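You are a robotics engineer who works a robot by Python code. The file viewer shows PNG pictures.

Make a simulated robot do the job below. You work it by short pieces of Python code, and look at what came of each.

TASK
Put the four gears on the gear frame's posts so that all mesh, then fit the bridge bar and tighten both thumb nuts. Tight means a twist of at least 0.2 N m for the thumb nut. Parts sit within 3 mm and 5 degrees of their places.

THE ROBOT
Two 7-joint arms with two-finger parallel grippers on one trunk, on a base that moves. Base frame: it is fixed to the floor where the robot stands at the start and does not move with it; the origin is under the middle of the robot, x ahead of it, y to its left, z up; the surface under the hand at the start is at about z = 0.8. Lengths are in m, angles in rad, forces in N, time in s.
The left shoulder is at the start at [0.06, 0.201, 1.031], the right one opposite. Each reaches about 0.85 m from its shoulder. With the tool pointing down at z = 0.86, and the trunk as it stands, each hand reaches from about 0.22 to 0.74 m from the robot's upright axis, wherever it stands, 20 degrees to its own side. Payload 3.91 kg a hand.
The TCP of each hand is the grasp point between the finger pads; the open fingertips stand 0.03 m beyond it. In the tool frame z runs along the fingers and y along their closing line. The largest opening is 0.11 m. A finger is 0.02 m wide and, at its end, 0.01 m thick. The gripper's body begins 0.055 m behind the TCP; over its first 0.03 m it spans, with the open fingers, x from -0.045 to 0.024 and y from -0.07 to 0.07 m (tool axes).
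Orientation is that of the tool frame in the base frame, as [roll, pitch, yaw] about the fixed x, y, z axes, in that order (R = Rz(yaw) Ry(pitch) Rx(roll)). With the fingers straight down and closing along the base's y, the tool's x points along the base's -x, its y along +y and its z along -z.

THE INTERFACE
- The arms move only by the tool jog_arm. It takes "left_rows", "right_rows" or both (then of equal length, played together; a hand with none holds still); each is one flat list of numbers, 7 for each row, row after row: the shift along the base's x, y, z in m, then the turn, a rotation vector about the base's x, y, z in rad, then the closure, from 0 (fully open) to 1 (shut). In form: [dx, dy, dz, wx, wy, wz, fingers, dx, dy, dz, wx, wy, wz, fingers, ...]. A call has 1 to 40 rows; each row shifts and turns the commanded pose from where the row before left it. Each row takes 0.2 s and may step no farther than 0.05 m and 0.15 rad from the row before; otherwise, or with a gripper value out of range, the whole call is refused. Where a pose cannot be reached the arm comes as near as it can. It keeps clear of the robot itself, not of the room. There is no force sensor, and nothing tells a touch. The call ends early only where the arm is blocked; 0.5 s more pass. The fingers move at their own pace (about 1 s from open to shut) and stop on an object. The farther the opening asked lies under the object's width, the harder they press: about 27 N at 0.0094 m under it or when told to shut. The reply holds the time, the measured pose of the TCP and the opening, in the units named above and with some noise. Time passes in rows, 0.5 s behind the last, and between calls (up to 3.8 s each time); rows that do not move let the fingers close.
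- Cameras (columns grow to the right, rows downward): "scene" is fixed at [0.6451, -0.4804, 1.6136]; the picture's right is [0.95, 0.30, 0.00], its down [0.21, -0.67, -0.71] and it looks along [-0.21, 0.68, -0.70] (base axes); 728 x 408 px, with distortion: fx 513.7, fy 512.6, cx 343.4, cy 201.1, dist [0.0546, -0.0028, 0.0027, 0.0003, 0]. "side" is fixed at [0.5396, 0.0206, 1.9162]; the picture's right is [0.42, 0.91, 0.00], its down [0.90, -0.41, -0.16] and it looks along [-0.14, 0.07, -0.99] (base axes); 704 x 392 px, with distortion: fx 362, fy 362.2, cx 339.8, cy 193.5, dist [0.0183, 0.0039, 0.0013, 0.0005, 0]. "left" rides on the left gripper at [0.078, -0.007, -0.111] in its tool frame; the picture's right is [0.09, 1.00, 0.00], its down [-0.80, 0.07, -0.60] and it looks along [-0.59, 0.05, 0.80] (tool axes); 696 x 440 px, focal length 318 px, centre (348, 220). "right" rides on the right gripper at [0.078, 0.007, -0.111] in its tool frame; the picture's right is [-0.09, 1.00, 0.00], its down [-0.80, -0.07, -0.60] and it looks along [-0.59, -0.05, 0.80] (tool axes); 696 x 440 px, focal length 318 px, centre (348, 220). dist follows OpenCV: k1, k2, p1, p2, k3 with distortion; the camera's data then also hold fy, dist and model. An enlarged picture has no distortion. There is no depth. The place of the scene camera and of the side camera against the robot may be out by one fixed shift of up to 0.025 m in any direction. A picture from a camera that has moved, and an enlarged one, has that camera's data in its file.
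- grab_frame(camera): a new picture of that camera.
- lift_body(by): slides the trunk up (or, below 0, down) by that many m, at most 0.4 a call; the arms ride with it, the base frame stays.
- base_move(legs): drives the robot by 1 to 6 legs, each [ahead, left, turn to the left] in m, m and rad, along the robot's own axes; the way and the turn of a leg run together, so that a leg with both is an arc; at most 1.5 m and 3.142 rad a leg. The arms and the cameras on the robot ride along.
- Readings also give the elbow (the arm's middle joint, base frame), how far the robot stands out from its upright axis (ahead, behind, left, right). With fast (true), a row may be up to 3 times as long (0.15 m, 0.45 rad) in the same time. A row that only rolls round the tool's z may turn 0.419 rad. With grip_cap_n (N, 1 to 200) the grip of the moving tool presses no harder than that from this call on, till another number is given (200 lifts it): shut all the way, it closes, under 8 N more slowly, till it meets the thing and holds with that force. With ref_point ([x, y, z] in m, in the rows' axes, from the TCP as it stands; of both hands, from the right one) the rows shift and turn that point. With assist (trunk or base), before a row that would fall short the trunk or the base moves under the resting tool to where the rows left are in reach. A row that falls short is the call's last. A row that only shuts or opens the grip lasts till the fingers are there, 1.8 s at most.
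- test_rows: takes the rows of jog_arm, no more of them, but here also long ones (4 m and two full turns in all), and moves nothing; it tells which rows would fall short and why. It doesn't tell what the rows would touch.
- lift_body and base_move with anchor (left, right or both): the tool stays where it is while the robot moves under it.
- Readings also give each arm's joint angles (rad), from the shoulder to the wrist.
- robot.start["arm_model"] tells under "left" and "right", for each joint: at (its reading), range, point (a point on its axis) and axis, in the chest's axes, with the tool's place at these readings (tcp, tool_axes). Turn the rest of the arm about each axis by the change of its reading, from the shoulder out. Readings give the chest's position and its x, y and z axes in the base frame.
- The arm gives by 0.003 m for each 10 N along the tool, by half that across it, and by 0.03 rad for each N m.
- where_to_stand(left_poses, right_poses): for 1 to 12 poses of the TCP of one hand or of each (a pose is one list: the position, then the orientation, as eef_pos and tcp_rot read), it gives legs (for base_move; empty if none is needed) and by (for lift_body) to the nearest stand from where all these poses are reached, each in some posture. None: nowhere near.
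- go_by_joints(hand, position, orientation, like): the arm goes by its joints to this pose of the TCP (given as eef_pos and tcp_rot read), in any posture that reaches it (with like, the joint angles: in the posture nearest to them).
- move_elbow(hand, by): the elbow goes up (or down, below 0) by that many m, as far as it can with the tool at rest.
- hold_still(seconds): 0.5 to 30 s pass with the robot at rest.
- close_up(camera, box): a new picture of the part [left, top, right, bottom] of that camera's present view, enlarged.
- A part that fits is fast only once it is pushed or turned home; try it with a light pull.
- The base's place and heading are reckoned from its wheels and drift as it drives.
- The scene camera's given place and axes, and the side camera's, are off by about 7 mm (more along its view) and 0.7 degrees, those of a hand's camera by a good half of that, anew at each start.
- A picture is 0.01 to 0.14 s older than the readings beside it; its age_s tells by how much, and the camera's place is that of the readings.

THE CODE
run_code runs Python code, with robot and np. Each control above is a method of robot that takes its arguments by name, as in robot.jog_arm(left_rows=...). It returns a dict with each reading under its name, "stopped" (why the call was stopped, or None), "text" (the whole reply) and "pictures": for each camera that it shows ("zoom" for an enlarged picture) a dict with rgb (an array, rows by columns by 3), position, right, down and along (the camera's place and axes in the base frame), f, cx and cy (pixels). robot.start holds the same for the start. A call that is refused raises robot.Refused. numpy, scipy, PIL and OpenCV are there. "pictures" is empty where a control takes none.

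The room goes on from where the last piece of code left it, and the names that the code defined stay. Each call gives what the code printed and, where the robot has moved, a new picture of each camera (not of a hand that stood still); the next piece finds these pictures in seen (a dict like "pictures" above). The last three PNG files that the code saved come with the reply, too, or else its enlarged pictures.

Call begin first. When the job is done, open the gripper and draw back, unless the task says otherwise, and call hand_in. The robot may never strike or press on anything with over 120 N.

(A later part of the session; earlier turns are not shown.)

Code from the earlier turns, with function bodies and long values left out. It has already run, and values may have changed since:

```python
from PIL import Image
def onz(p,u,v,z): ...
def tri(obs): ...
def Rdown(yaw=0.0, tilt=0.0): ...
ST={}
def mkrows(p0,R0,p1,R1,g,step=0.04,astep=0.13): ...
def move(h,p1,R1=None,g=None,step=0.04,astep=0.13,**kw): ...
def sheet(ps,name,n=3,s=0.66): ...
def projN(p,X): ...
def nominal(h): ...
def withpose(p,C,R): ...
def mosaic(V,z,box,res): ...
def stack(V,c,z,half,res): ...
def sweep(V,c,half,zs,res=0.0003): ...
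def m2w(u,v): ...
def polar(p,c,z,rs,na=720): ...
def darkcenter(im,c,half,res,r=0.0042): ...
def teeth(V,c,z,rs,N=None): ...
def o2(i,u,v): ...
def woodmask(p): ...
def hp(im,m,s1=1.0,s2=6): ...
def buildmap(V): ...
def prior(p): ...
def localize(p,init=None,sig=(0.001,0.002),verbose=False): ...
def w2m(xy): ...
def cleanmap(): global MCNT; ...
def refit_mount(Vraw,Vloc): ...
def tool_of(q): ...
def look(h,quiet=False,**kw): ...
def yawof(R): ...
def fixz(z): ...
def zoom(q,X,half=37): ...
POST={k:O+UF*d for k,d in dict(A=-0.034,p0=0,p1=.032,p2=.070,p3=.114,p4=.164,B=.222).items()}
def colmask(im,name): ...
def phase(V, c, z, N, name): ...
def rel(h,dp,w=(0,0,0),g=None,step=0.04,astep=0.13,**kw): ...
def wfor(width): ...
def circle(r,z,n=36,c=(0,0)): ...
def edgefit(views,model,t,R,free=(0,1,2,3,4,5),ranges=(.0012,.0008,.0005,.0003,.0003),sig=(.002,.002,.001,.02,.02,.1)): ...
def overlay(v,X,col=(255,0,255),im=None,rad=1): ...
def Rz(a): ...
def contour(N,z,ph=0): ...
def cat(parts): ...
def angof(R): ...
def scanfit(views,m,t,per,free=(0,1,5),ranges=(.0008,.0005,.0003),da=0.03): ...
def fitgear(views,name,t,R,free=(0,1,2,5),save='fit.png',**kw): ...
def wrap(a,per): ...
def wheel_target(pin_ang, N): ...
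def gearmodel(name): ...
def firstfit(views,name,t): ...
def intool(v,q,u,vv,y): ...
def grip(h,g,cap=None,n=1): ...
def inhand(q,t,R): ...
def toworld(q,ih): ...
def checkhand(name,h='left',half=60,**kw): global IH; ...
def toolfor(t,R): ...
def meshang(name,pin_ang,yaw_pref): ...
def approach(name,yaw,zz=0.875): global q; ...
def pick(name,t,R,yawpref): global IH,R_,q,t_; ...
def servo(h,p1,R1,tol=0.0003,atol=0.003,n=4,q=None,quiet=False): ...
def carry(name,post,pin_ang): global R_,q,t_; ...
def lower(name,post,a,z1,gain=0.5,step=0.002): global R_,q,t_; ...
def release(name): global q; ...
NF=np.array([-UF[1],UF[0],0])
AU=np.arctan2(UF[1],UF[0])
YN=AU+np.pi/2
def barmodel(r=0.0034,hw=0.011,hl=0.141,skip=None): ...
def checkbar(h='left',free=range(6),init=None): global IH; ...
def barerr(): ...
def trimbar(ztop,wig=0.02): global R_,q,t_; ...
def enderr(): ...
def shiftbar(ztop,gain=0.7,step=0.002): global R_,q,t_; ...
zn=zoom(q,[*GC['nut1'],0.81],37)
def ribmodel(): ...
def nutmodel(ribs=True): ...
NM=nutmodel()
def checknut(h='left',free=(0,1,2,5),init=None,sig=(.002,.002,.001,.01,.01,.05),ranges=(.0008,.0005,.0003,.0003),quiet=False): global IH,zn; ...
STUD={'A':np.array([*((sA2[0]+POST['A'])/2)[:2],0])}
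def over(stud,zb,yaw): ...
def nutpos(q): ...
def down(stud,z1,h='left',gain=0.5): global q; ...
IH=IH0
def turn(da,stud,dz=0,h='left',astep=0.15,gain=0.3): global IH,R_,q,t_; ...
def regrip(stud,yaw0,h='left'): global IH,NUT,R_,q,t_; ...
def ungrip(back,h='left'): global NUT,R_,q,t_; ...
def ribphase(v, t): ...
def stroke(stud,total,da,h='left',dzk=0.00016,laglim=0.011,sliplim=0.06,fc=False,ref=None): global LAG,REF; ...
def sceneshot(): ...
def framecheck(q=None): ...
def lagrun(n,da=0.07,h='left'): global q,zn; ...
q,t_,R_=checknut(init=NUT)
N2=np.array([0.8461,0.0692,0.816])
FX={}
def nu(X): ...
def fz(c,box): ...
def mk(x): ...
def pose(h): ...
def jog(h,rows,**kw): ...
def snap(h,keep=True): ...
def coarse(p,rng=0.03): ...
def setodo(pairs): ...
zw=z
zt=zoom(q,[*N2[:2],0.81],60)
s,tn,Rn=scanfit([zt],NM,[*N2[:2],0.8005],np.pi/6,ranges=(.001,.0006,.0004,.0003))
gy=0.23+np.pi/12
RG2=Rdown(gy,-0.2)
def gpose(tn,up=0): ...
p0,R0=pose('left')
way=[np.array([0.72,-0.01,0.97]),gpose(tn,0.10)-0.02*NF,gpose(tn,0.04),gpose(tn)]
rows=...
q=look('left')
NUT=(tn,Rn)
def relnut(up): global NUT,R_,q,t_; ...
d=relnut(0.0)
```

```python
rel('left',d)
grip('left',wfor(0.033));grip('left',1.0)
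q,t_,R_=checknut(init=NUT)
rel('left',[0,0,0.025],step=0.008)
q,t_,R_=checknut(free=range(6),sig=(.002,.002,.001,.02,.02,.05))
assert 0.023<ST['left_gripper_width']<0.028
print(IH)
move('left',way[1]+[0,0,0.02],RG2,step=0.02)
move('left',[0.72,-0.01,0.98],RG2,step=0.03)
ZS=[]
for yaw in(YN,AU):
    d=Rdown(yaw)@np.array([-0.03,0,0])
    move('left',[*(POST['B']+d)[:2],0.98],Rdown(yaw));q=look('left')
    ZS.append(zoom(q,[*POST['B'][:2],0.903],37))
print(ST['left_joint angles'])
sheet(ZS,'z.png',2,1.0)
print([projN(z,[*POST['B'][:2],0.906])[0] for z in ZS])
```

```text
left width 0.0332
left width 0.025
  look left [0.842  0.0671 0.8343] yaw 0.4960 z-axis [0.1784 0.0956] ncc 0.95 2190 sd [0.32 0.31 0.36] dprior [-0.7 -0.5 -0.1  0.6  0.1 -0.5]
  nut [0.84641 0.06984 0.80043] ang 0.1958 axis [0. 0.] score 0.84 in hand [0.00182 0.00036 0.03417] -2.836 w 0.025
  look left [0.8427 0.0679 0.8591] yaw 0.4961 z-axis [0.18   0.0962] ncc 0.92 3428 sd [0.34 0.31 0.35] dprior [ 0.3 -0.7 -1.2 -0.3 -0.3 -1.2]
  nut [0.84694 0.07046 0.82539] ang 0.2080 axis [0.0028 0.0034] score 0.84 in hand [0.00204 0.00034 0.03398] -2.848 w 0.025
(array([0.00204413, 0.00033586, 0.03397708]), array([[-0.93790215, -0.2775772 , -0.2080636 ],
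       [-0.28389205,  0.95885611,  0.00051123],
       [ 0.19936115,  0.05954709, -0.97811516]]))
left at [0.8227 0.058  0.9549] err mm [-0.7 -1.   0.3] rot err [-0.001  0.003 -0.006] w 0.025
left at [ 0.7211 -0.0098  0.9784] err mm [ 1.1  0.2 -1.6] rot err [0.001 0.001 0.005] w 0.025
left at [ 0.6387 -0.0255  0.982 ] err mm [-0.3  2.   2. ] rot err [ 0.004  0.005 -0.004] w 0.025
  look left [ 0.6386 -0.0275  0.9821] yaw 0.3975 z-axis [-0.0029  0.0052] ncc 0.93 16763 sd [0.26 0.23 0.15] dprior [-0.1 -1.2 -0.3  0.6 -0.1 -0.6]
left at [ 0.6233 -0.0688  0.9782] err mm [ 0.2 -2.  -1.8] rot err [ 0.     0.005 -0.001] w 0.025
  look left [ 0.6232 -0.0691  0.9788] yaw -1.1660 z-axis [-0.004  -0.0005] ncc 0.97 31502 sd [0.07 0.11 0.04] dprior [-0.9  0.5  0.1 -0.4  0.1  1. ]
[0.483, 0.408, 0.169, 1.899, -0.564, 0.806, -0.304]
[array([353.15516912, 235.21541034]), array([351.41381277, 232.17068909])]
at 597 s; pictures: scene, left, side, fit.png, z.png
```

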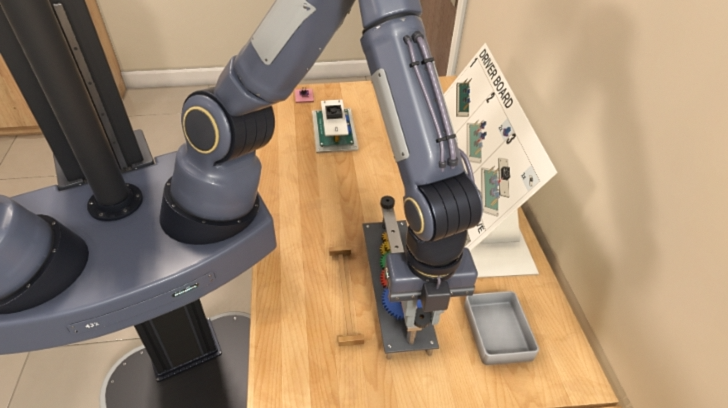

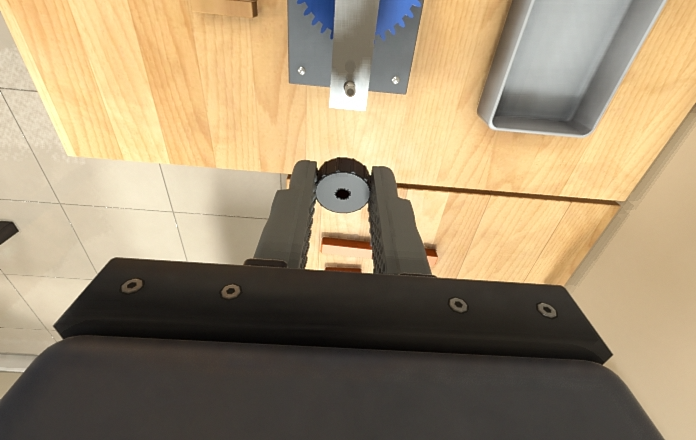

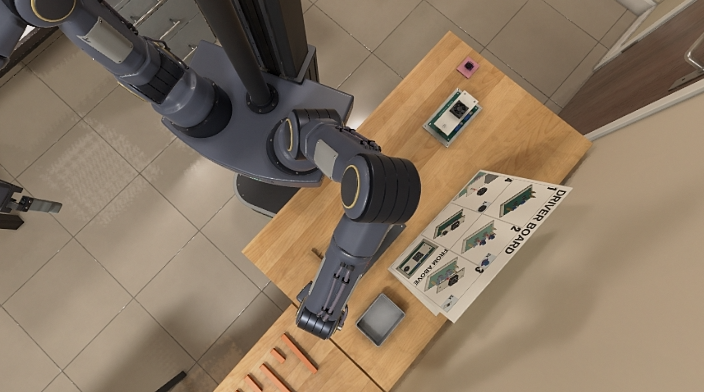

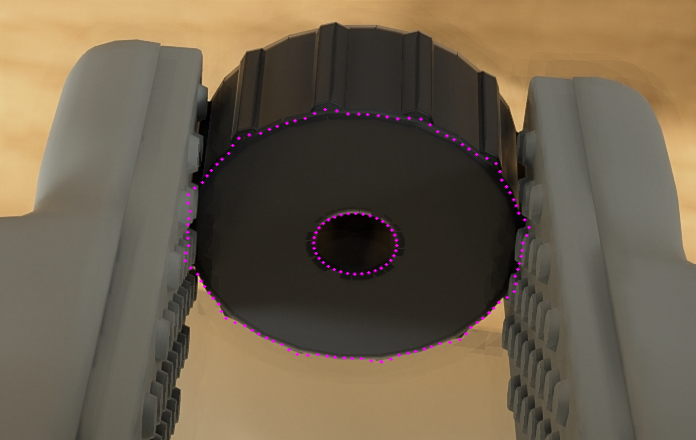

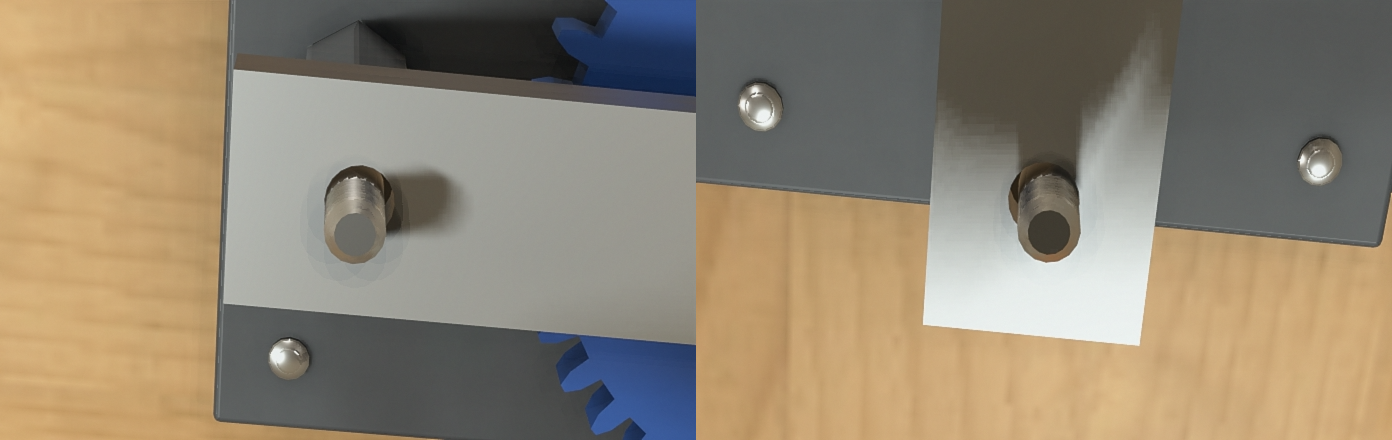

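```python
sB2=tri([(ZS[0],355,234),(ZS[1],1048.5-696,233)]);print(sB2)
STUD['B']=np.array([*((sB2[0]+POST['B'])/2)[:2],0])
q,t_,R_=checknut(free=range(6),sig=(.002,.002,.001,.01,.01,.05));print(IH[1][:,2])
RT=Rdown(AU,-0.206)
def overT(zb):return np.array([*STUD['B'][:2],zb])-RT@IH[0],RT
move('left',*overT(0.935))
q=servo('left',*overT(0.92),tol=0.0008,atol=0.008,n=2)
q=servo('left',*overT(0.9095),tol=0.0005,atol=0.007,n=5,q=q)
IH0=IH;q,t_,R_=checknut();print((t_-STUD['B'])*1000);IH=IH0
for z1 in(0.905,0.903,0.901,0.899):
    if down(STUD['B'],z1)>0.0014:break
q,t_,R_=checknut()
r=robot.close_up(camera='scene',box=[385,295,445,329]);Image.fromarray(r['pictures']['zoom']['rgb']).save('sc.png')
```

```text
(array([ 0.61133156, -0.03919827,  0.90606796]), [array([-1.2,  1.3]), array([-1.2, -1.4])])
  look left [ 0.623  -0.0687  0.9789] yaw -1.1656 z-axis [-0.0038 -0.0005] ncc 0.97 31420 sd [0.07 0.11 0.04] dprior [-0.6  0.4  0.2  0.2  1.3 -0.8]
  nut [ 0.62245 -0.06676  0.94491] ang -1.4649 axis [ 0.084  -0.1875] score 0.90 in hand [0.00194 0.00034 0.03401] -2.843 w 0.025
[-0.20443112 -0.00033963 -0.97888089]
left at [ 0.609  -0.0358  0.97  ] err mm [-0.  -1.   1.4] rot err [-0.004  0.005 -0.011] w 0.025
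  servo 0 err mm [-0.78 -0.34 16.36] mrad [-3.   6.2 -8.6] ncc 0.97 [0.06 0.08 0.05]
  servo 1 err mm [-0.02 -0.1   0.53] mrad [ 0.1 -1.1  0.2] ncc 0.97 [0.06 0.07 0.04]
  servo 0 err mm [-0.02 -0.1  11.03] mrad [ 0.1 -1.1  0.2] ncc 0.97 [0.06 0.07 0.04]
  servo 1 err mm [ 1.   -0.14  1.3 ] mrad [ 0.1 -1.1  0.3] ncc 0.97 [0.06 0.07 0.04]
  servo 2 err mm [-0.17 -0.08  0.43] mrad [ 0.  -1.1  0.1] ncc 0.97 [0.06 0.07 0.04]
  look left [ 0.6089 -0.0348  0.9436] yaw -1.1686 z-axis [ 0.0811 -0.1882] ncc 0.97 25863 sd [0.06 0.07 0.04] dprior [ 0.2  0.1  0.1 -0.   0.4 -0.4]
  nut [ 0.61125 -0.0393   0.90989] ang -1.4543 axis [-0.0014 -0.0001] score 0.88 in hand [0.00192 0.00035 0.03406] -2.850 w 0.025
[ -0.09967531  -0.07551903 909.89497207]
  want 0.9050 off mm [-0.81  0.37  0.9 ] axis [ 0.084  -0.1894]
  want 0.9030 off mm [-0.21  0.03 -1.18] axis [ 0.0825 -0.189 ]
  want 0.9010 off mm [ 0.13 -0.05 -0.27] axis [ 0.0848 -0.1891]
  want 0.8990 off mm [ 0.13 -0.06  1.72] axis [ 0.085  -0.1892]
  look left [ 0.609  -0.0347  0.9344] yaw -1.1678 z-axis [ 0.085  -0.1892] ncc 0.97 23883 sd [0.06 0.07 0.04] dprior [ 0.  -0.2 -0.2 -0.7  0.6 -0.3]
  nut [ 0.61181 -0.03988  0.8998 ] ang -1.4480 axis [-0.0051  0.001 ] score 0.85 in hand [0.00146 0.0004  0.03504] -2.855 w 0.025
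at 607 s; pictures: scene, left, side, fit.png, sc.png
```

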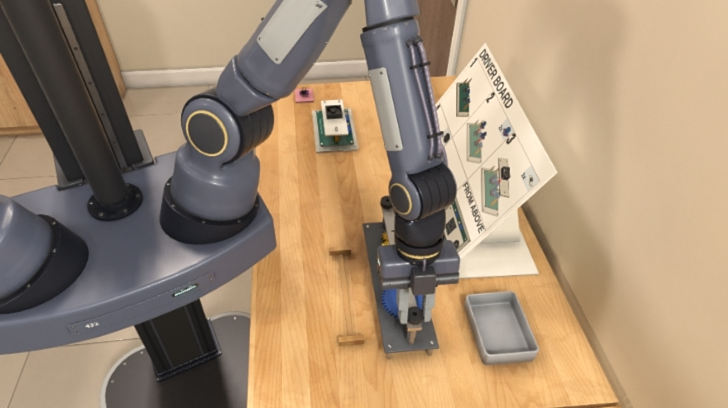

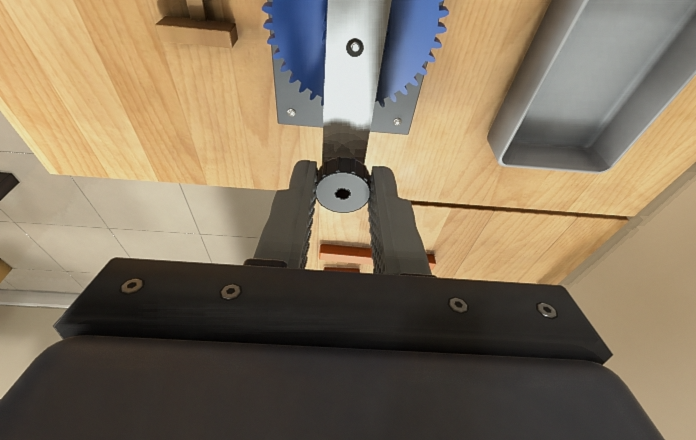

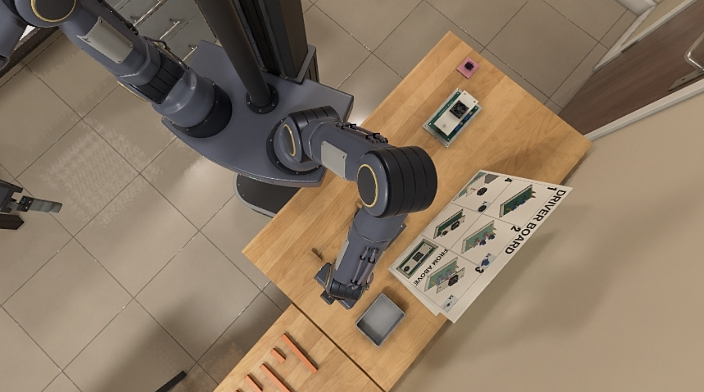

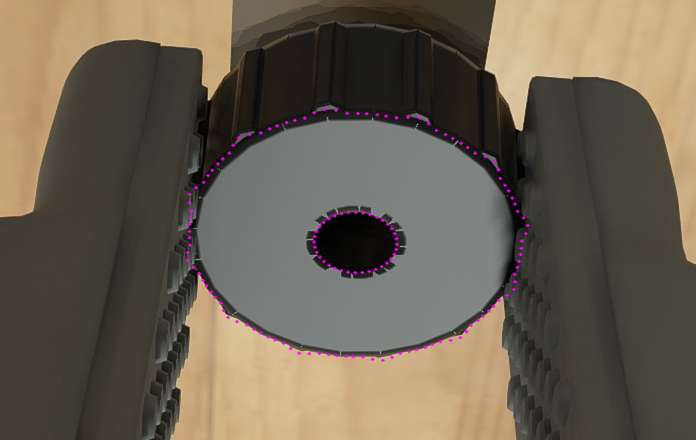

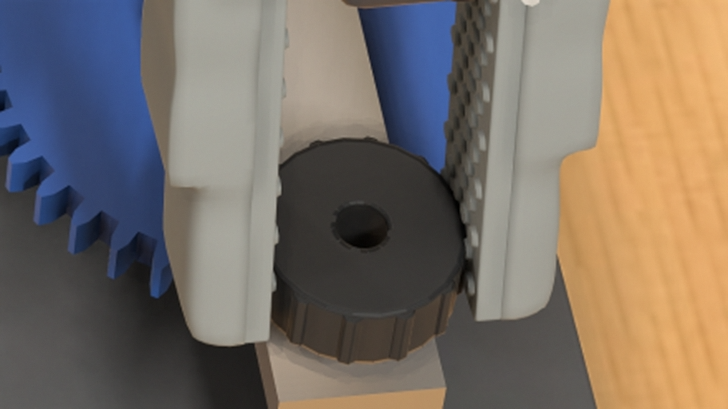

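```python
t_=np.array([*STUD['B'][:2],0.9005]);rel('left',[0,0,0.001])
ungrip(0)
rel('left',[0,0,0.012],step=0.006)
move('left',[*STUD['B'][:2],0.946],Rdown(AU))
rel('left',[0,0,0],[0,0,2.95],astep=0.15);print(ST['left_joint angles'])
q=servo('left',[*STUD['B'][:2],0.937],Rdown(AU+2.95),tol=0.001,atol=0.01,n=2)
q,t_,R_=checknut(init=NUT);NUT=(t_,R_);print(ribphase(zn,t_),wrap(angof(R_),np.pi/6))
```

```text
left width 0.0444
  nut [ 0.6117  -0.03978  0.89997] ang -1.4544 axis [0. 0.] score 0.85 in hand [0.00118 0.00057 0.0332 ] -2.849 w 0.0444
left at [ 0.6106 -0.0382  0.9477] err mm [-0.8  1.   1.7] rot err [-0.    -0.004  0.003] w 0.0444
[-0.047, 0.48, -0.593, 2.0, -0.089, 0.574, 2.182]
  servo 0 err mm [-2.3  -0.    9.89] mrad [ 0.   2.1 -7.7] ncc 0.98 [0.03 0.04 0.02]
  servo 1 err mm [-0.04  0.17 -0.58] mrad [0.6 3.2 0.9] ncc 0.98 [0.03 0.04 0.02]
  look left [ 0.6113 -0.0391  0.9365] yaw 1.7823 z-axis [-0.0031  0.0005] ncc 0.98 39165 sd [0.03 0.04 0.02] dprior [-0.1 -0.4 -0.7 -0.1  0.4  0.2]
  nut [ 0.61131 -0.03932  0.89985] ang -1.4669 axis [0. 0.] score 0.59 in hand [ 0.00027 -0.00006  0.03661] 0.108 w 0.0444
0.07888081588915681 0.10394389992342906
at 618 s; pictures: scene, left, side, fit.png
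```

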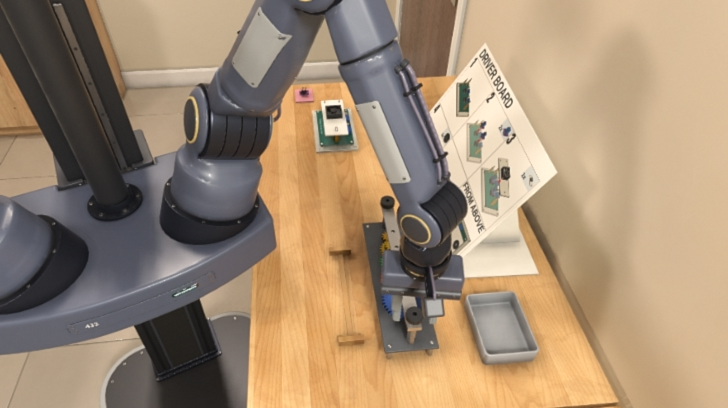

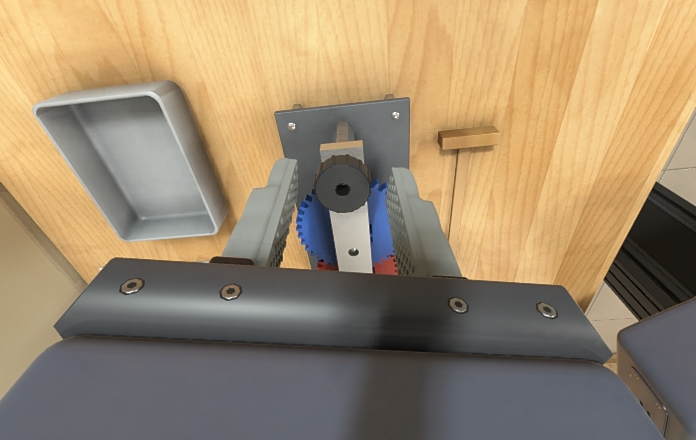

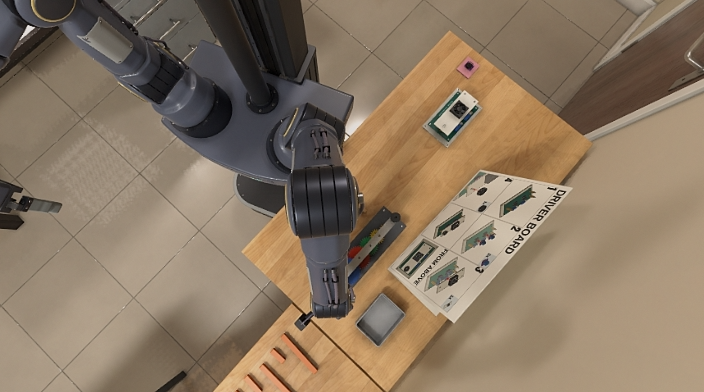

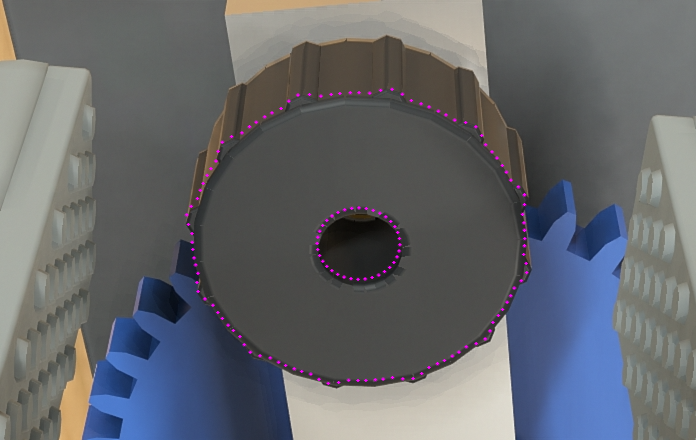

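```python
q,t_,R_=checknut(init=(np.array([*STUD['B'][:2],0.9005]),NUT[1]),ranges=(.0015,.001,.0008,.0005,.0003,.0003));NUT=(t_,R_)
regrip(STUD['B'],2.2)
rel('left',[0,0,-0.002]);q=look('left')
for i in range(4):turn(-1.44,STUD['B'],dz=-0.0001,gain=0.15)
framecheck();print(ST['left_joint angles'],ST['left_elbow'])
```

```text
look left [ 0.6113 -0.0391  0.9364] yaw 1.7823 z-axis [-0.0032  0.0005] ncc 0.98 39162 sd [0.03 0.04 0.02] dprior [-0.1 -0.4 -0.6 -0.1  0.4  0.2]
  nut [ 0.61112 -0.0391   0.90036] ang -1.4489 axis [0. 0.] score 0.85 in hand [0.00003 0.00006 0.03609] 0.090 w 0.0444
  at [0.2  0.21 0.3 ] yaw 1.950 q7 2.29
left width 0.0334
left width 0.0255
  nut [ 0.61098 -0.03895  0.90013] ang -1.4442 axis [0. 0.] score 0.76 in hand [-0.00002  0.00037  0.03331] 0.252 w 0.0255
  look left [ 0.6113 -0.0388  0.9334] yaw 1.9497 z-axis [0.0006 0.0007] ncc 0.98 36415 sd [0.02 0.04 0.02] dprior [-0.7  0.6 -0.2 -0.   0.9  0.8]
  nut [ 0.61149 -0.03888  0.89969] ang -2.8728 axis [ 0.0008 -0.0038] score 0.73 in hand [-0.00012  0.00039  0.03344] 0.249 w 0.0255
   turned -1.4319 of -1.44 nut off [  0.07   0.28 899.82] axis [-0.0001  0.0027] q7 1.15 ncc 0.94 [0.21 0.13 0.11]
  nut [ 0.61171 -0.03947  0.8995 ] ang 1.9812 axis [-0.0015 -0.0011] score 0.87 in hand [-0.00018  0.00037  0.03353] 0.234 w 0.0255
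   turned -1.4437 of -1.44 nut off [  0.27  -0.12 899.72] axis [0.0005 0.0003] q7 -0.072 ncc 0.97 [0.07 0.08 0.02]
  nut [ 0.61103 -0.03964  0.89907] ang 0.5357 axis [0.002 0.001] score 0.80 in hand [-0.0001   0.00035  0.03345] 0.237 w 0.0255
   turned -1.4427 of -1.44 nut off [ -0.25  -0.37 899.2 ] axis [-0.0029 -0.0002] q7 -1.36 ncc 0.96 [0.09 0.16 0.08]
  nut [ 0.61069 -0.03895  0.89891] ang -0.9010 axis [ 0.0043 -0.003 ] score 0.83 in hand [-0.0003   0.00038  0.0337 ] 0.233 w 0.0255
   turned -1.4410 of -1.44 nut off [ -0.44   0.11 899.3 ] axis [-0.0036  0.004 ] q7 -2.683 ncc 0.95 [0.07 0.1  0.05]
   frame shift px (0.18 mm each) 1 1 0.95
[0.967, 0.548, 0.656, 1.99, -0.969, 0.819, -2.683] [0.5089, 0.1764, 1.3536]
at 634 s; pictures: scene, left, side, fit.png
```

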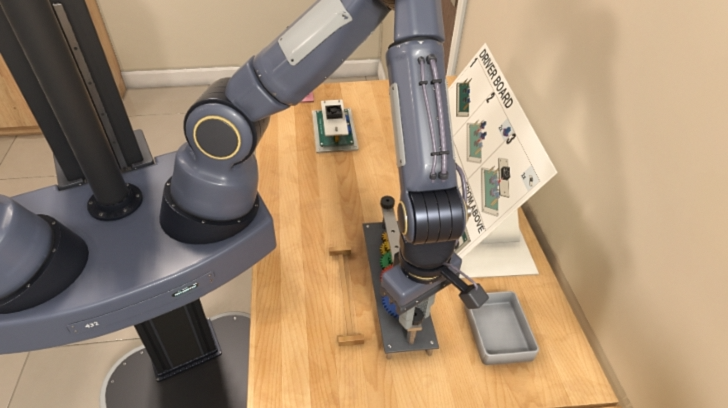

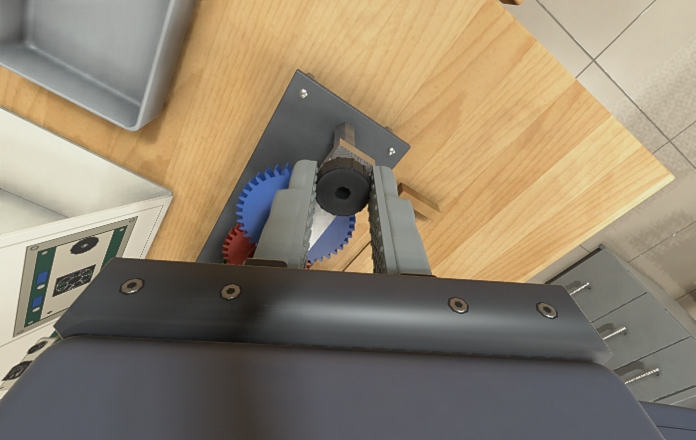

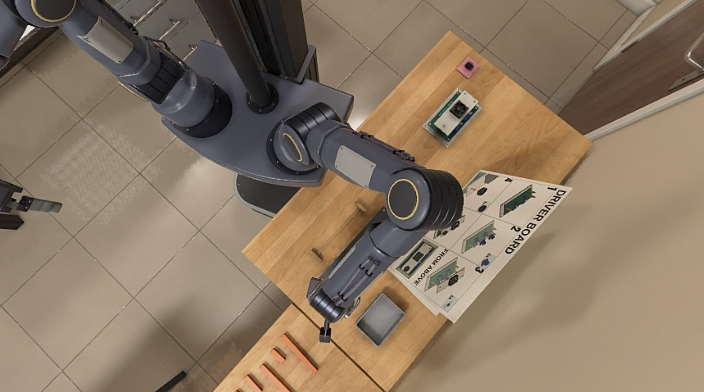

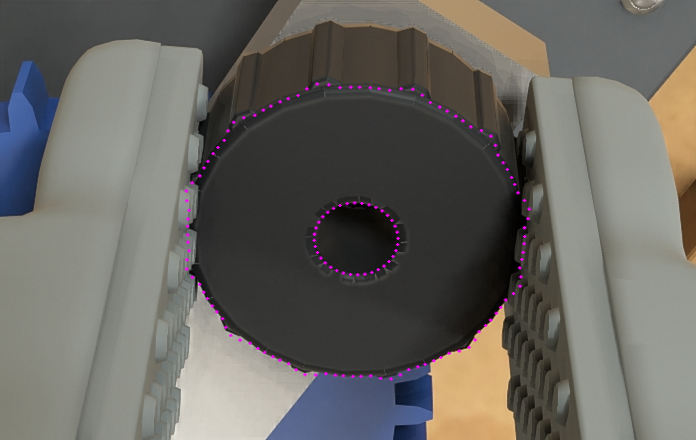

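```python
rel('left',[0,0,0.001]);TOT=5.76
for k in range(3):
    ungrip(5.76)
    regrip(STUD['B'],1.98)
    hit=stroke(STUD['B'],5.76,1.44 if k<2 else 0.72,laglim=0.02,sliplim=0.09);TOT+=REF[2];framecheck()
    if hit:break
print(TOT,hit)
```

```text
left width 0.0442
  nut [ 0.61086 -0.03908  0.8992 ] ang -0.9101 axis [0. 0.] score 0.86 in hand [-0.00089  0.00115  0.03284] 0.242 w 0.0442
  nut [ 0.61098 -0.03899  0.89929] ang -0.9133 axis [0. 0.] score 0.84 in hand [-0.00034  0.00069  0.03367] -0.278 w 0.0442
  at [ 0.04 -0.33  0.1 ] yaw 1.963 q7 2.314
left width 0.0333
left width 0.0254
  nut [ 0.61096 -0.03893  0.89916] ang -0.9135 axis [0. 0.] score 0.82 in hand [-0.00015  0.00035  0.03324] -0.265 w 0.0254
  nut [ 0.61133 -0.03899  0.89892] ang -2.3635 axis [0.0044 0.002 ] score 0.80 in hand [-0.00013  0.00035  0.0332 ] -0.254 w 0.0254
   turned -1.4383 of -1.44 nut off [  0.01   0.25 898.88] axis [-0.0019  0.001 ] q7 1.159 ncc 0.94 [0.2  0.13 0.11]
   == 1.44 lag 0.0017 slip -0.002
  nut [ 0.61154 -0.03931  0.89883] ang 2.4645 axis [ 0.0077 -0.0042] score 0.90 in hand [-0.00008  0.00033  0.03317] -0.242 w 0.0254
   turned -1.4431 of -1.44 nut off [  0.24  -0.13 898.77] axis [-0.0044  0.002 ] q7 -0.066 ncc 0.97 [0.07 0.09 0.03]
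   == 2.88 lag -0.0014 slip -0.003
  nut [ 0.61129 -0.03942  0.89855] ang 1.0339 axis [-0.0028 -0.0075] score 0.81 in hand [0.00006 0.00032 0.03299] -0.243 w 0.0254
   turned -1.4318 of -1.44 nut off [ -0.18  -0.37 898.3 ] axis [0.0011 0.004 ] q7 -1.332 ncc 0.97 [0.12 0.26 0.16]
   == 4.32 lag 0.0068 slip 0.013
  nut [ 0.61101 -0.03915  0.8984 ] ang -0.4037 axis [-0.0058  0.0016] score 0.79 in hand [-0.0001   0.00035  0.03319] -0.251 w 0.0254
   turned -1.4460 of -1.44 nut off [ -0.39   0.09 898.36] axis [ 0.0021 -0.0004] q7 -2.663 ncc 0.95 [0.07 0.11 0.05]
   == 5.76 lag 0.0008 slip 0.005
   frame shift px (0.18 mm each) 1 1 0.94
left width 0.0445
  nut [ 0.61095 -0.03915  0.89842] ang -0.3954 axis [0. 0.] score 0.83 in hand [-0.00101  0.00128  0.0335 ] -0.260 w 0.0445
  nut [ 0.61097 -0.03896  0.8983 ] ang -0.4020 axis [0. 0.] score 0.80 in hand [-0.00032  0.00143  0.03377] -0.777 w 0.0445
  at [-0.33  0.59  0.2 ] yaw 1.953 q7 2.306
left width 0.0333
left width 0.0252
  nut [ 0.61094 -0.03891  0.89823] ang -0.4039 axis [0. 0.] score 0.80 in hand [0.00044 0.00036 0.03332] -0.785 w 0.0252
  nut [ 0.61158 -0.03885  0.89778] ang -1.8472 axis [-0.0015 -0.0011] score 0.77 in hand [0.00031 0.00034 0.0335 ] -0.780 w 0.0252
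   turned -1.4388 of -1.44 nut off [  0.11   0.33 897.96] axis [-0.0002  0.0023] q7 1.183 ncc 0.94 [0.2  0.13 0.11]
   == 1.44 lag 0.0012 slip -0.001
  nut [ 0.61161 -0.03937  0.89781] ang 2.9867 axis [ 0.0035 -0.0026] score 0.86 in hand [0.00042 0.00034 0.03335] -0.769 w 0.0252
   turned -1.4384 of -1.44 nut off [  0.26  -0.12 897.84] axis [-0.0025  0.0044] q7 -0.058 ncc 0.97 [0.07 0.08 0.02]
   == 2.88 lag 0.0028 slip -0.006
  nut [ 0.61107 -0.03954  0.89731] ang 1.5553 axis [-0.0003 -0.0017] score 0.77 in hand [0.00042 0.00033 0.03335] -0.785 w 0.0252
   turned -1.4469 of -1.44 nut off [ -0.25  -0.32 897.34] axis [0.0022 0.001 ] q7 -1.344 ncc 0.96 [0.09 0.16 0.08]
   == 4.32 lag -0.0042 slip 0.009
  nut [ 0.6109  -0.03906  0.89737] ang 0.1107 axis [-0.0015 -0.0031] score 0.77 in hand [0.00037 0.00035 0.03337] -0.775 w 0.0252
   turned -1.4346 of -1.44 nut off [ -0.41   0.12 897.43] axis [0.0009 0.0011] q7 -2.667 ncc 0.95 [0.07 0.1  0.05]
   == 5.76 lag 0.0012 slip 0.009
   frame shift px (0.18 mm each) 1 1 0.95
left width 0.0445
  nut [ 0.61096 -0.03916  0.89751] ang 0.1169 axis [0. 0.] score 0.82 in hand [-0.00057  0.0009   0.03337] -0.781 w 0.0445
  nut [ 0.611   -0.039    0.89747] ang 0.1283 axis [0. 0.] score 0.83 in hand [-0.00026  0.00043  0.03323] -1.323 w 0.0445
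  at [ 0.13 -0.13 -0.03] yaw 1.961 q7 2.299
left width 0.0332
left width 0.0255
  nut [ 0.61091 -0.03888  0.89723] ang 0.1149 axis [0. 0.] score 0.79 in hand [-0.00041  0.00039  0.03254] -1.295 w 0.0255
  nut [ 0.61128 -0.03873  0.89694] ang -0.6206 axis [0.0002 0.0002] score 0.82 in hand [-0.00046  0.00039  0.03261] -1.282 w 0.0255
   turned -0.7221 of -0.72 nut off [ -0.09   0.46 897.01] axis [ 0.0006 -0.0019] q7 1.765 ncc 0.96 [0.06 0.08 0.03]
   == 0.72 lag -0.0021 slip -0.003
  nut [ 0.61161 -0.03886  0.89681] ang -1.3418 axis [ 0.0001 -0.0002] score 0.80 in hand [-0.00051  0.00038  0.03268] -1.280 w 0.0255
   turned -0.7197 of -0.72 nut off [  0.17   0.33 896.95] axis [-0.0006 -0.0017] q7 1.175 ncc 0.94 [0.2  0.13 0.11]
   == 1.44 lag -0.0018 slip 0.001
  nut [ 0.61168 -0.03904  0.89699] ang -2.0680 axis [0.0004 0.0011] score 0.84 in hand [-0.00048  0.00038  0.03262] -1.275 w 0.0255
   turned -0.7205 of -0.72 nut off [  0.27   0.2  897.07] axis [-0.002  -0.0021] q7 0.581 ncc 0.97 [0.09 0.13 0.05]
   == 2.16 lag -0.0022 slip 0.008
  nut [ 0.61168 -0.03945  0.89677] ang -2.7961 axis [ 0.0019 -0.0004] score 0.88 in hand [-0.00048  0.00038  0.03263] -1.268 w 0.0255
   turned -0.7218 of -0.72 nut off [  0.3   -0.17 896.86] axis [-0.0038  0.0007] q7 -0.051 ncc 0.97 [0.07 0.08 0.02]
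   == 2.88 lag -0.0041 slip 0.003
  nut [ 0.61141 -0.03975  0.8965 ] ang 2.7718 axis [ 0.0024 -0.0017] score 0.85 in hand [-0.00044  0.00037  0.03258] -1.275 w 0.0255
   turned -0.7214 of -0.72 nut off [  0.08  -0.5  896.54] axis [-0.0037  0.0031] q7 -0.695 ncc 0.98 [0.06 0.06 0.03]
   == 3.60 lag -0.0055 slip 0.014
  nut [ 0.61112 -0.03951  0.89652] ang 2.0515 axis [ 0.0014 -0.0016] score 0.81 in hand [-0.00029  0.00038  0.03237] -1.273 w 0.0255
   turned -0.7189 of -0.72 nut off [ -0.31  -0.39 896.35] axis [-0.0014  0.0035] q7 -1.332 ncc 0.96 [0.09 0.16 0.08]
   == 4.32 lag -0.0044 slip 0.023
  nut [ 0.61078 -0.03935  0.89652] ang 1.3288 axis [-0.0008 -0.0023] score 0.78 in hand [-0.00039  0.00038  0.03253] -1.274 w 0.0255
   turned -0.7235 of -0.72 nut off [ -0.59  -0.14 896.5 ] axis [0.0021 0.0038] q7 -1.997 ncc 0.95 [0.28 0.13 0.1 ]
   == 5.04 lag -0.0079 slip 0.024
  nut [ 0.61083 -0.03906  0.89638] ang 0.6323 axis [-0.0001 -0.0011] score 0.80 in hand [-0.00045  0.00038  0.03261] -1.295 w 0.0255
   turned -0.7180 of -0.72 nut off [ -0.5    0.13 896.46] axis [0.0021 0.0013] q7 -2.656 ncc 0.95 [0.07 0.1  0.05]
   == 5.76 lag -0.0059 slip 0.023
   frame shift px (0.18 mm each) 1 1 0.95
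23.04 False
at 732 s; pictures: scene, left, side, fit.png
```

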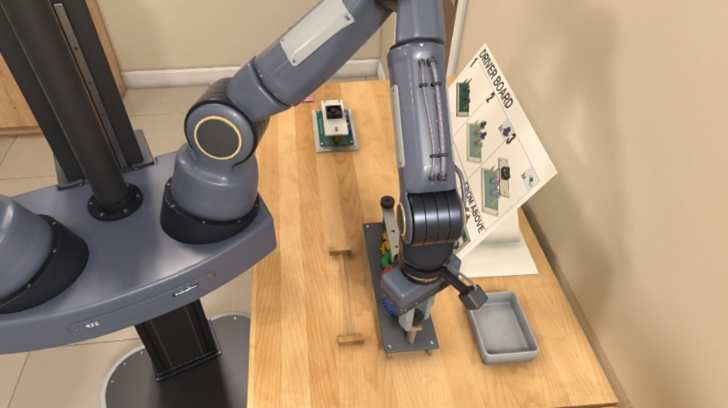

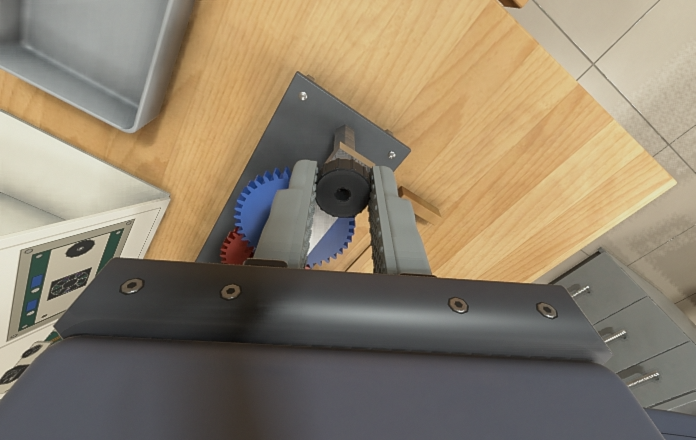

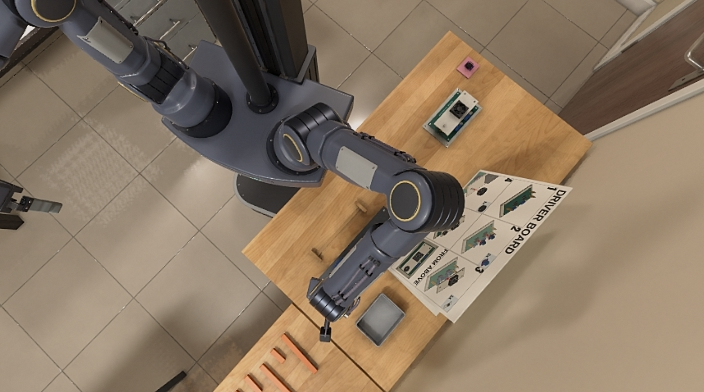

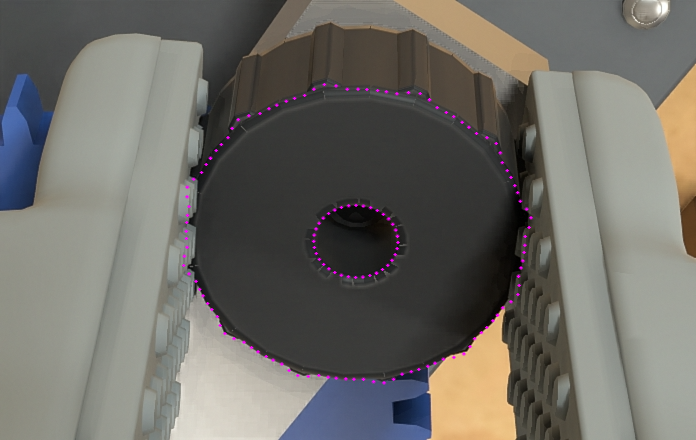

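```python
ungrip(5.76)
regrip(STUD['B'],1.98)
hit=stroke(STUD['B'],2.4,0.6,laglim=0.02,sliplim=0.09)
if not hit:hit=stroke(STUD['B'],3.2,0.2,laglim=0.03,sliplim=0.17,dzk=0,ref=True,fc=True)
print(hit,REF[2])
```

```text
left width 0.0443
  nut [ 0.61092 -0.03914  0.89652] ang 0.6338 axis [0. 0.] score 0.78 in hand [0.00083 0.00016 0.03268] -1.297 w 0.0443
  nut [ 0.61102 -0.03909  0.8967 ] ang 0.6515 axis [0. 0.] score 0.84 in hand [ 0.00106 -0.00001  0.03349] -1.835 w 0.0443
  at [-0.2  -0.02  0.36] yaw 1.958 q7 2.306
left width 0.0332
left width 0.0254
  nut [ 0.61095 -0.03901  0.89649] ang 0.6468 axis [0. 0.] score 0.83 in hand [-0.00026  0.00036  0.03319] -1.830 w 0.0254
  nut [ 0.61125 -0.03872  0.89602] ang 0.0332 axis [-0.0014 -0.0013] score 0.81 in hand [-0.00046  0.00034  0.03345] -1.814 w 0.0254
   turned -0.5977 of -0.60 nut off [ -0.16   0.33 896.29] axis [-0.0025 -0.0031] q7 1.852 ncc 0.97 [0.04 0.06 0.02]
   == 0.60 lag 0.0023 slip 0.003
  nut [ 0.61154 -0.03881  0.89593] ang -0.5747 axis [-0.0024 -0.0002] score 0.82 in hand [-0.00049  0.00032  0.03349] -1.810 w 0.0254
   turned -0.6038 of -0.60 nut off [ -0.     0.29 896.23] axis [-0.0033 -0.0011] q7 1.384 ncc 0.91 [0.21 0.18 0.11]
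   == 1.20 lag -0.0015 slip 0.006
  nut [ 0.6117  -0.03893  0.89613] ang -1.1781 axis [-0.0004  0.0012] score 0.88 in hand [-0.00047  0.00036  0.03345] -1.808 w 0.0254
   turned -0.6014 of -0.60 nut off [  0.15   0.26 896.4 ] axis [-0.0051  0.0009] q7 0.881 ncc 0.96 [0.29 0.15 0.15]
   == 1.80 lag -0.0029 slip 0.010
  nut [ 0.61162 -0.03919  0.89619] ang -1.7737 axis [0.002  0.0014] score 0.88 in hand [-0.00041  0.00033  0.03336] -1.809 w 0.0254
   turned -0.5969 of -0.60 nut off [  0.16   0.12 896.37] axis [-0.0053  0.0034] q7 0.367 ncc 0.97 [0.08 0.12 0.04]
   == 2.40 lag 0.0002 slip 0.003
  nut [ 0.61155 -0.03926  0.89625] ang -1.9725 axis [0.006  0.0001] score 0.87 in hand [-0.00032  0.00035  0.03328] -1.811 w 0.0254
   turned -0.2001 of -0.20 nut off [  0.17   0.01 896.34] axis [-0.0083  0.0053] q7 0.19 ncc 0.97 [0.07 0.11 0.03]
   == 2.60 lag 0.0001 slip 0.006
   frame shift px (0.18 mm each) 1 1 0.99
  nut [ 0.61158 -0.03934  0.89618] ang -2.1672 axis [ 0.0046 -0.0007] score 0.90 in hand [-0.00032  0.00034  0.03329] -1.811 w 0.0254
   turned -0.1954 of -0.20 nut off [  0.21  -0.06 896.28] axis [-0.0058  0.0064] q7 0.037 ncc 0.97 [0.07 0.09 0.03]
   == 2.80 lag 0.0047 slip 0.006
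   frame shift px (0.18 mm each) 1 1 0.99
  nut [ 0.6116  -0.03946  0.89602] ang -2.3653 axis [ 0.003  -0.0006] score 0.86 in hand [-0.00035  0.00033  0.03336] -1.814 w 0.0254
   turned -0.2002 of -0.20 nut off [  0.23  -0.15 896.2 ] axis [-0.003   0.0064] q7 -0.138 ncc 0.97 [0.07 0.07 0.02]
   == 3.00 lag 0.0044 slip 0.035
   frame shift px (0.18 mm each) 1 1 0.99
  nut [ 0.61152 -0.03946  0.89607] ang -2.5633 axis [ 0.0035 -0.0023] score 0.88 in hand [-0.00018  0.00032  0.03322] -1.817 w 0.0254
   turned -0.2015 of -0.20 nut off [  0.24  -0.3  896.1 ] axis [-0.0024  0.008 ] q7 -0.316 ncc 0.99 [0.07 0.07 0.03]
   == 3.20 lag 0.0029 slip 0.036
   frame shift px (0.18 mm each) 1 1 0.99
  nut [ 0.61147 -0.03956  0.89603] ang -2.7542 axis [ 0.0015 -0.0016] score 0.89 in hand [-0.00016  0.00033  0.03321] -1.823 w 0.0254
   turned -0.1972 of -0.20 nut off [  0.17  -0.44 896.05] axis [0.0007 0.007 ] q7 -0.49 ncc 0.98 [0.06 0.06 0.03]
   == 3.40 lag 0.0057 slip 0.049
   frame shift px (0.18 mm each) 1 1 0.97
  nut [ 0.6114  -0.0396   0.89595] ang -2.9464 axis [ 0.0038 -0.0024] score 0.86 in hand [-0.00003  0.00032  0.03314] -1.831 w 0.0255
   turned -0.2002 of -0.20 nut off [  0.07  -0.62 895.9 ] axis [-0.0005  0.0073] q7 -0.672 ncc 0.98 [0.06 0.06 0.03]
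   == 3.60 lag 0.0055 slip 0.058
   frame shift px (0.18 mm each) 1 1 0.98
  nut [ 0.61133 -0.03957  0.89595] ang -3.1357 axis [ 0.0021 -0.0021] score 0.83 in hand [0.00002 0.00033 0.03309] -1.842 w 0.0255
   turned -0.1997 of -0.20 nut off [ -0.06  -0.63 895.86] axis [0.0021 0.0063] q7 -0.85 ncc 0.98 [0.05 0.07 0.03]
   == 3.80 lag 0.0058 slip 0.068
   frame shift px (0.18 mm each) 1 1 0.97
  nut [ 0.61112 -0.03962  0.89581] ang 2.9495 axis [0.0067 0.0004] score 0.81 in hand [-0.00003  0.00029  0.03321] -1.842 w 0.0255
   turned -0.1986 of -0.20 nut off [ -0.27  -0.64 895.84] axis [-0.0017  0.0029] q7 -1.026 ncc 0.99 [0.05 0.08 0.03]
   == 4.00 lag 0.0072 slip 0.066
   frame shift px (0.18 mm each) 1 1 0.98
  nut [ 0.61089 -0.03973  0.89547] ang 2.7451 axis [ 0.0109 -0.0003] score 0.82 in hand [-0.00016  0.00029  0.03346] -1.839 w 0.0255
   turned -0.2015 of -0.20 nut off [ -0.47  -0.64 895.75] axis [-0.0053  0.0024] q7 -1.216 ncc 0.98 [0.07 0.13 0.06]
   == 4.20 lag 0.0057 slip 0.087
   frame shift px (0.18 mm each) 1 1 0.97
  nut [ 0.61083 -0.03957  0.89562] ang 2.5472 axis [ 0.0112 -0.0006] score 0.78 in hand [-0.0001   0.00027  0.03335] -1.840 w 0.0256
   turned -0.1988 of -0.20 nut off [ -0.58  -0.51 895.78] axis [-0.0054  0.0016] q7 -1.398 ncc 0.96 [0.13 0.18 0.1 ]
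   == 4.40 lag 0.0069 slip 0.097
   frame shift px (0.18 mm each) 1 1 0.97
  nut [ 0.61083 -0.03946  0.89584] ang 2.3451 axis [ 0.0083 -0.0037] score 0.70 in hand [-0.00025  0.00028  0.0335 ] -1.844 w 0.0258
   turned -0.2062 of -0.20 nut off [ -0.49  -0.32 896.15] axis [-0.0023  0.0035] q7 -1.585 ncc 0.95 [0.22 0.22 0.16]
   == 4.60 lag 0.0007 slip -0.240
   frame shift px (0.18 mm each) 1 1 0.97
True 4.600000000000001
at 767 s; pictures: scene, left, side, fit.png
```

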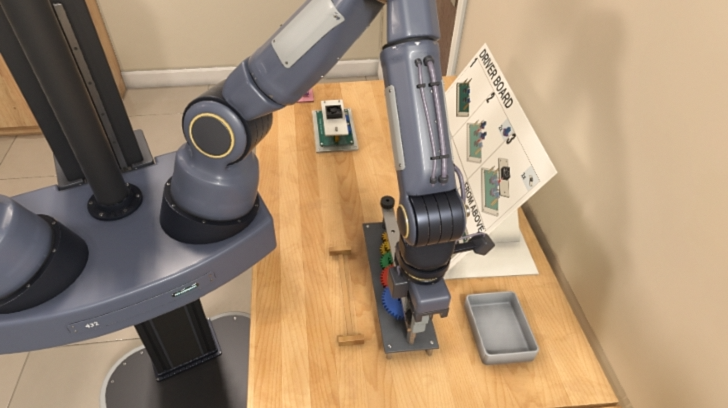

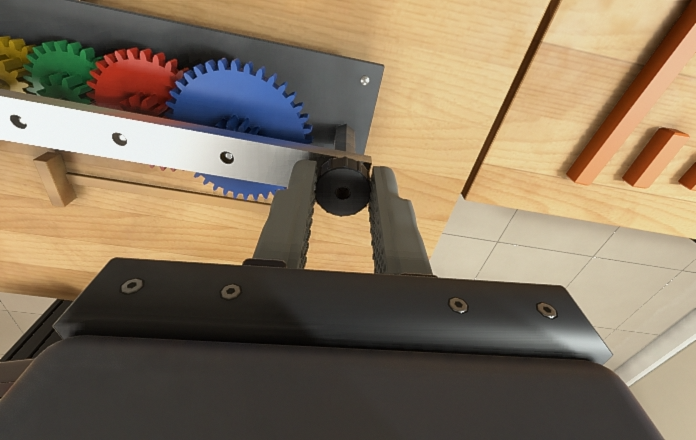

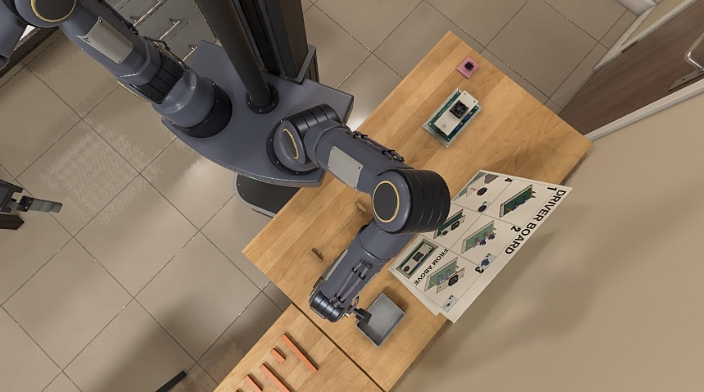

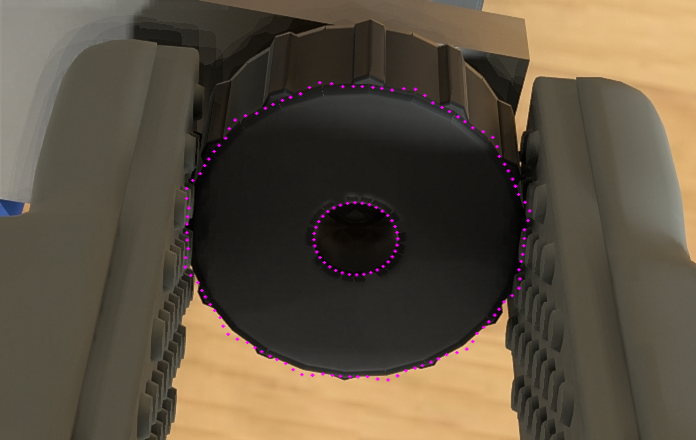

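```python
IH=(np.array([-0.0001,0.00033,0.0333]),IH[1])
La=lagrun(14);framecheck()
grip('left',wfor(0.046))
q=look('left');zn=zoom(q,[*STUD['B'][:2],0.909],37)
q,t_,R_=checknut(init=(np.array([*STUD['B'][:2],0.896]),Rz(ribphase(zn,np.array([*STUD['B'][:2],0.896])))));NUTB=(t_,R_)
rel('left',[0,0,0.06],step=0.015)
rel('left',[0,0,0],[0,0,YN-(yawof(q['vR'])-2*np.pi if yawof(q['vR'])>1 else yawof(q['vR']))],astep=0.15);print(ST['left_joint angles'],yawof(pose('left')[1]))
```

```text
4.67 lag 0.0021 rib world -0.021 w 0.0257
  4.74 lag 0.0035 rib world -0.032 w 0.0259
  4.81 lag -0.0011 rib world -0.004 w 0.0253
  4.88 lag 0.0038 rib world -0.030 w 0.0252
  4.95 lag 0.0039 rib world -0.045 w 0.0253
  5.02 lag 0.0077 rib world -0.093 w 0.0256
  5.09 lag 0.0035 rib world -0.111 w 0.0257
  5.16 lag 0.0078 rib world -0.114 w 0.0259
  5.23 lag -0.0012 rib world -0.110 w 0.0258
  5.30 lag 0.0023 rib world -0.120 w 0.0258
  5.37 lag 0.0055 rib world -0.127 w 0.0258
  5.44 lag -0.0015 rib world -0.116 w 0.0254
  5.51 lag 0.0018 rib world -0.110 w 0.0253
  5.58 lag 0.0014 rib world -0.143 w 0.0254
   frame shift px (0.18 mm each) 1 1 0.95
left width 0.0463
  look left [ 0.6114 -0.0387  0.9303] yaw 2.6622 z-axis [-0.003  0.003] ncc 0.95 23085 sd [0.11 0.13 0.07] dprior [-0.1 -0.3  0.3  0.5  1.  -0.4]
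  look left [ 0.6114 -0.0387  0.9303] yaw 2.6622 z-axis [-0.0031  0.003 ] ncc 0.95 23083 sd [0.11 0.13 0.07] dprior [-0.1 -0.3  0.4  0.5  1.  -0.4]
  nut [ 0.61101 -0.03923  0.89613] ang -0.1691 axis [0. 0.] score 0.82 in hand [0.00006 0.00064 0.03413] -0.310 w 0.0463
[0.442, 0.316, 0.049, 1.97, -0.48, 0.78, 1.147] 0.4083490697315123
at 791 s; pictures: scene, left, side, fit.png
```

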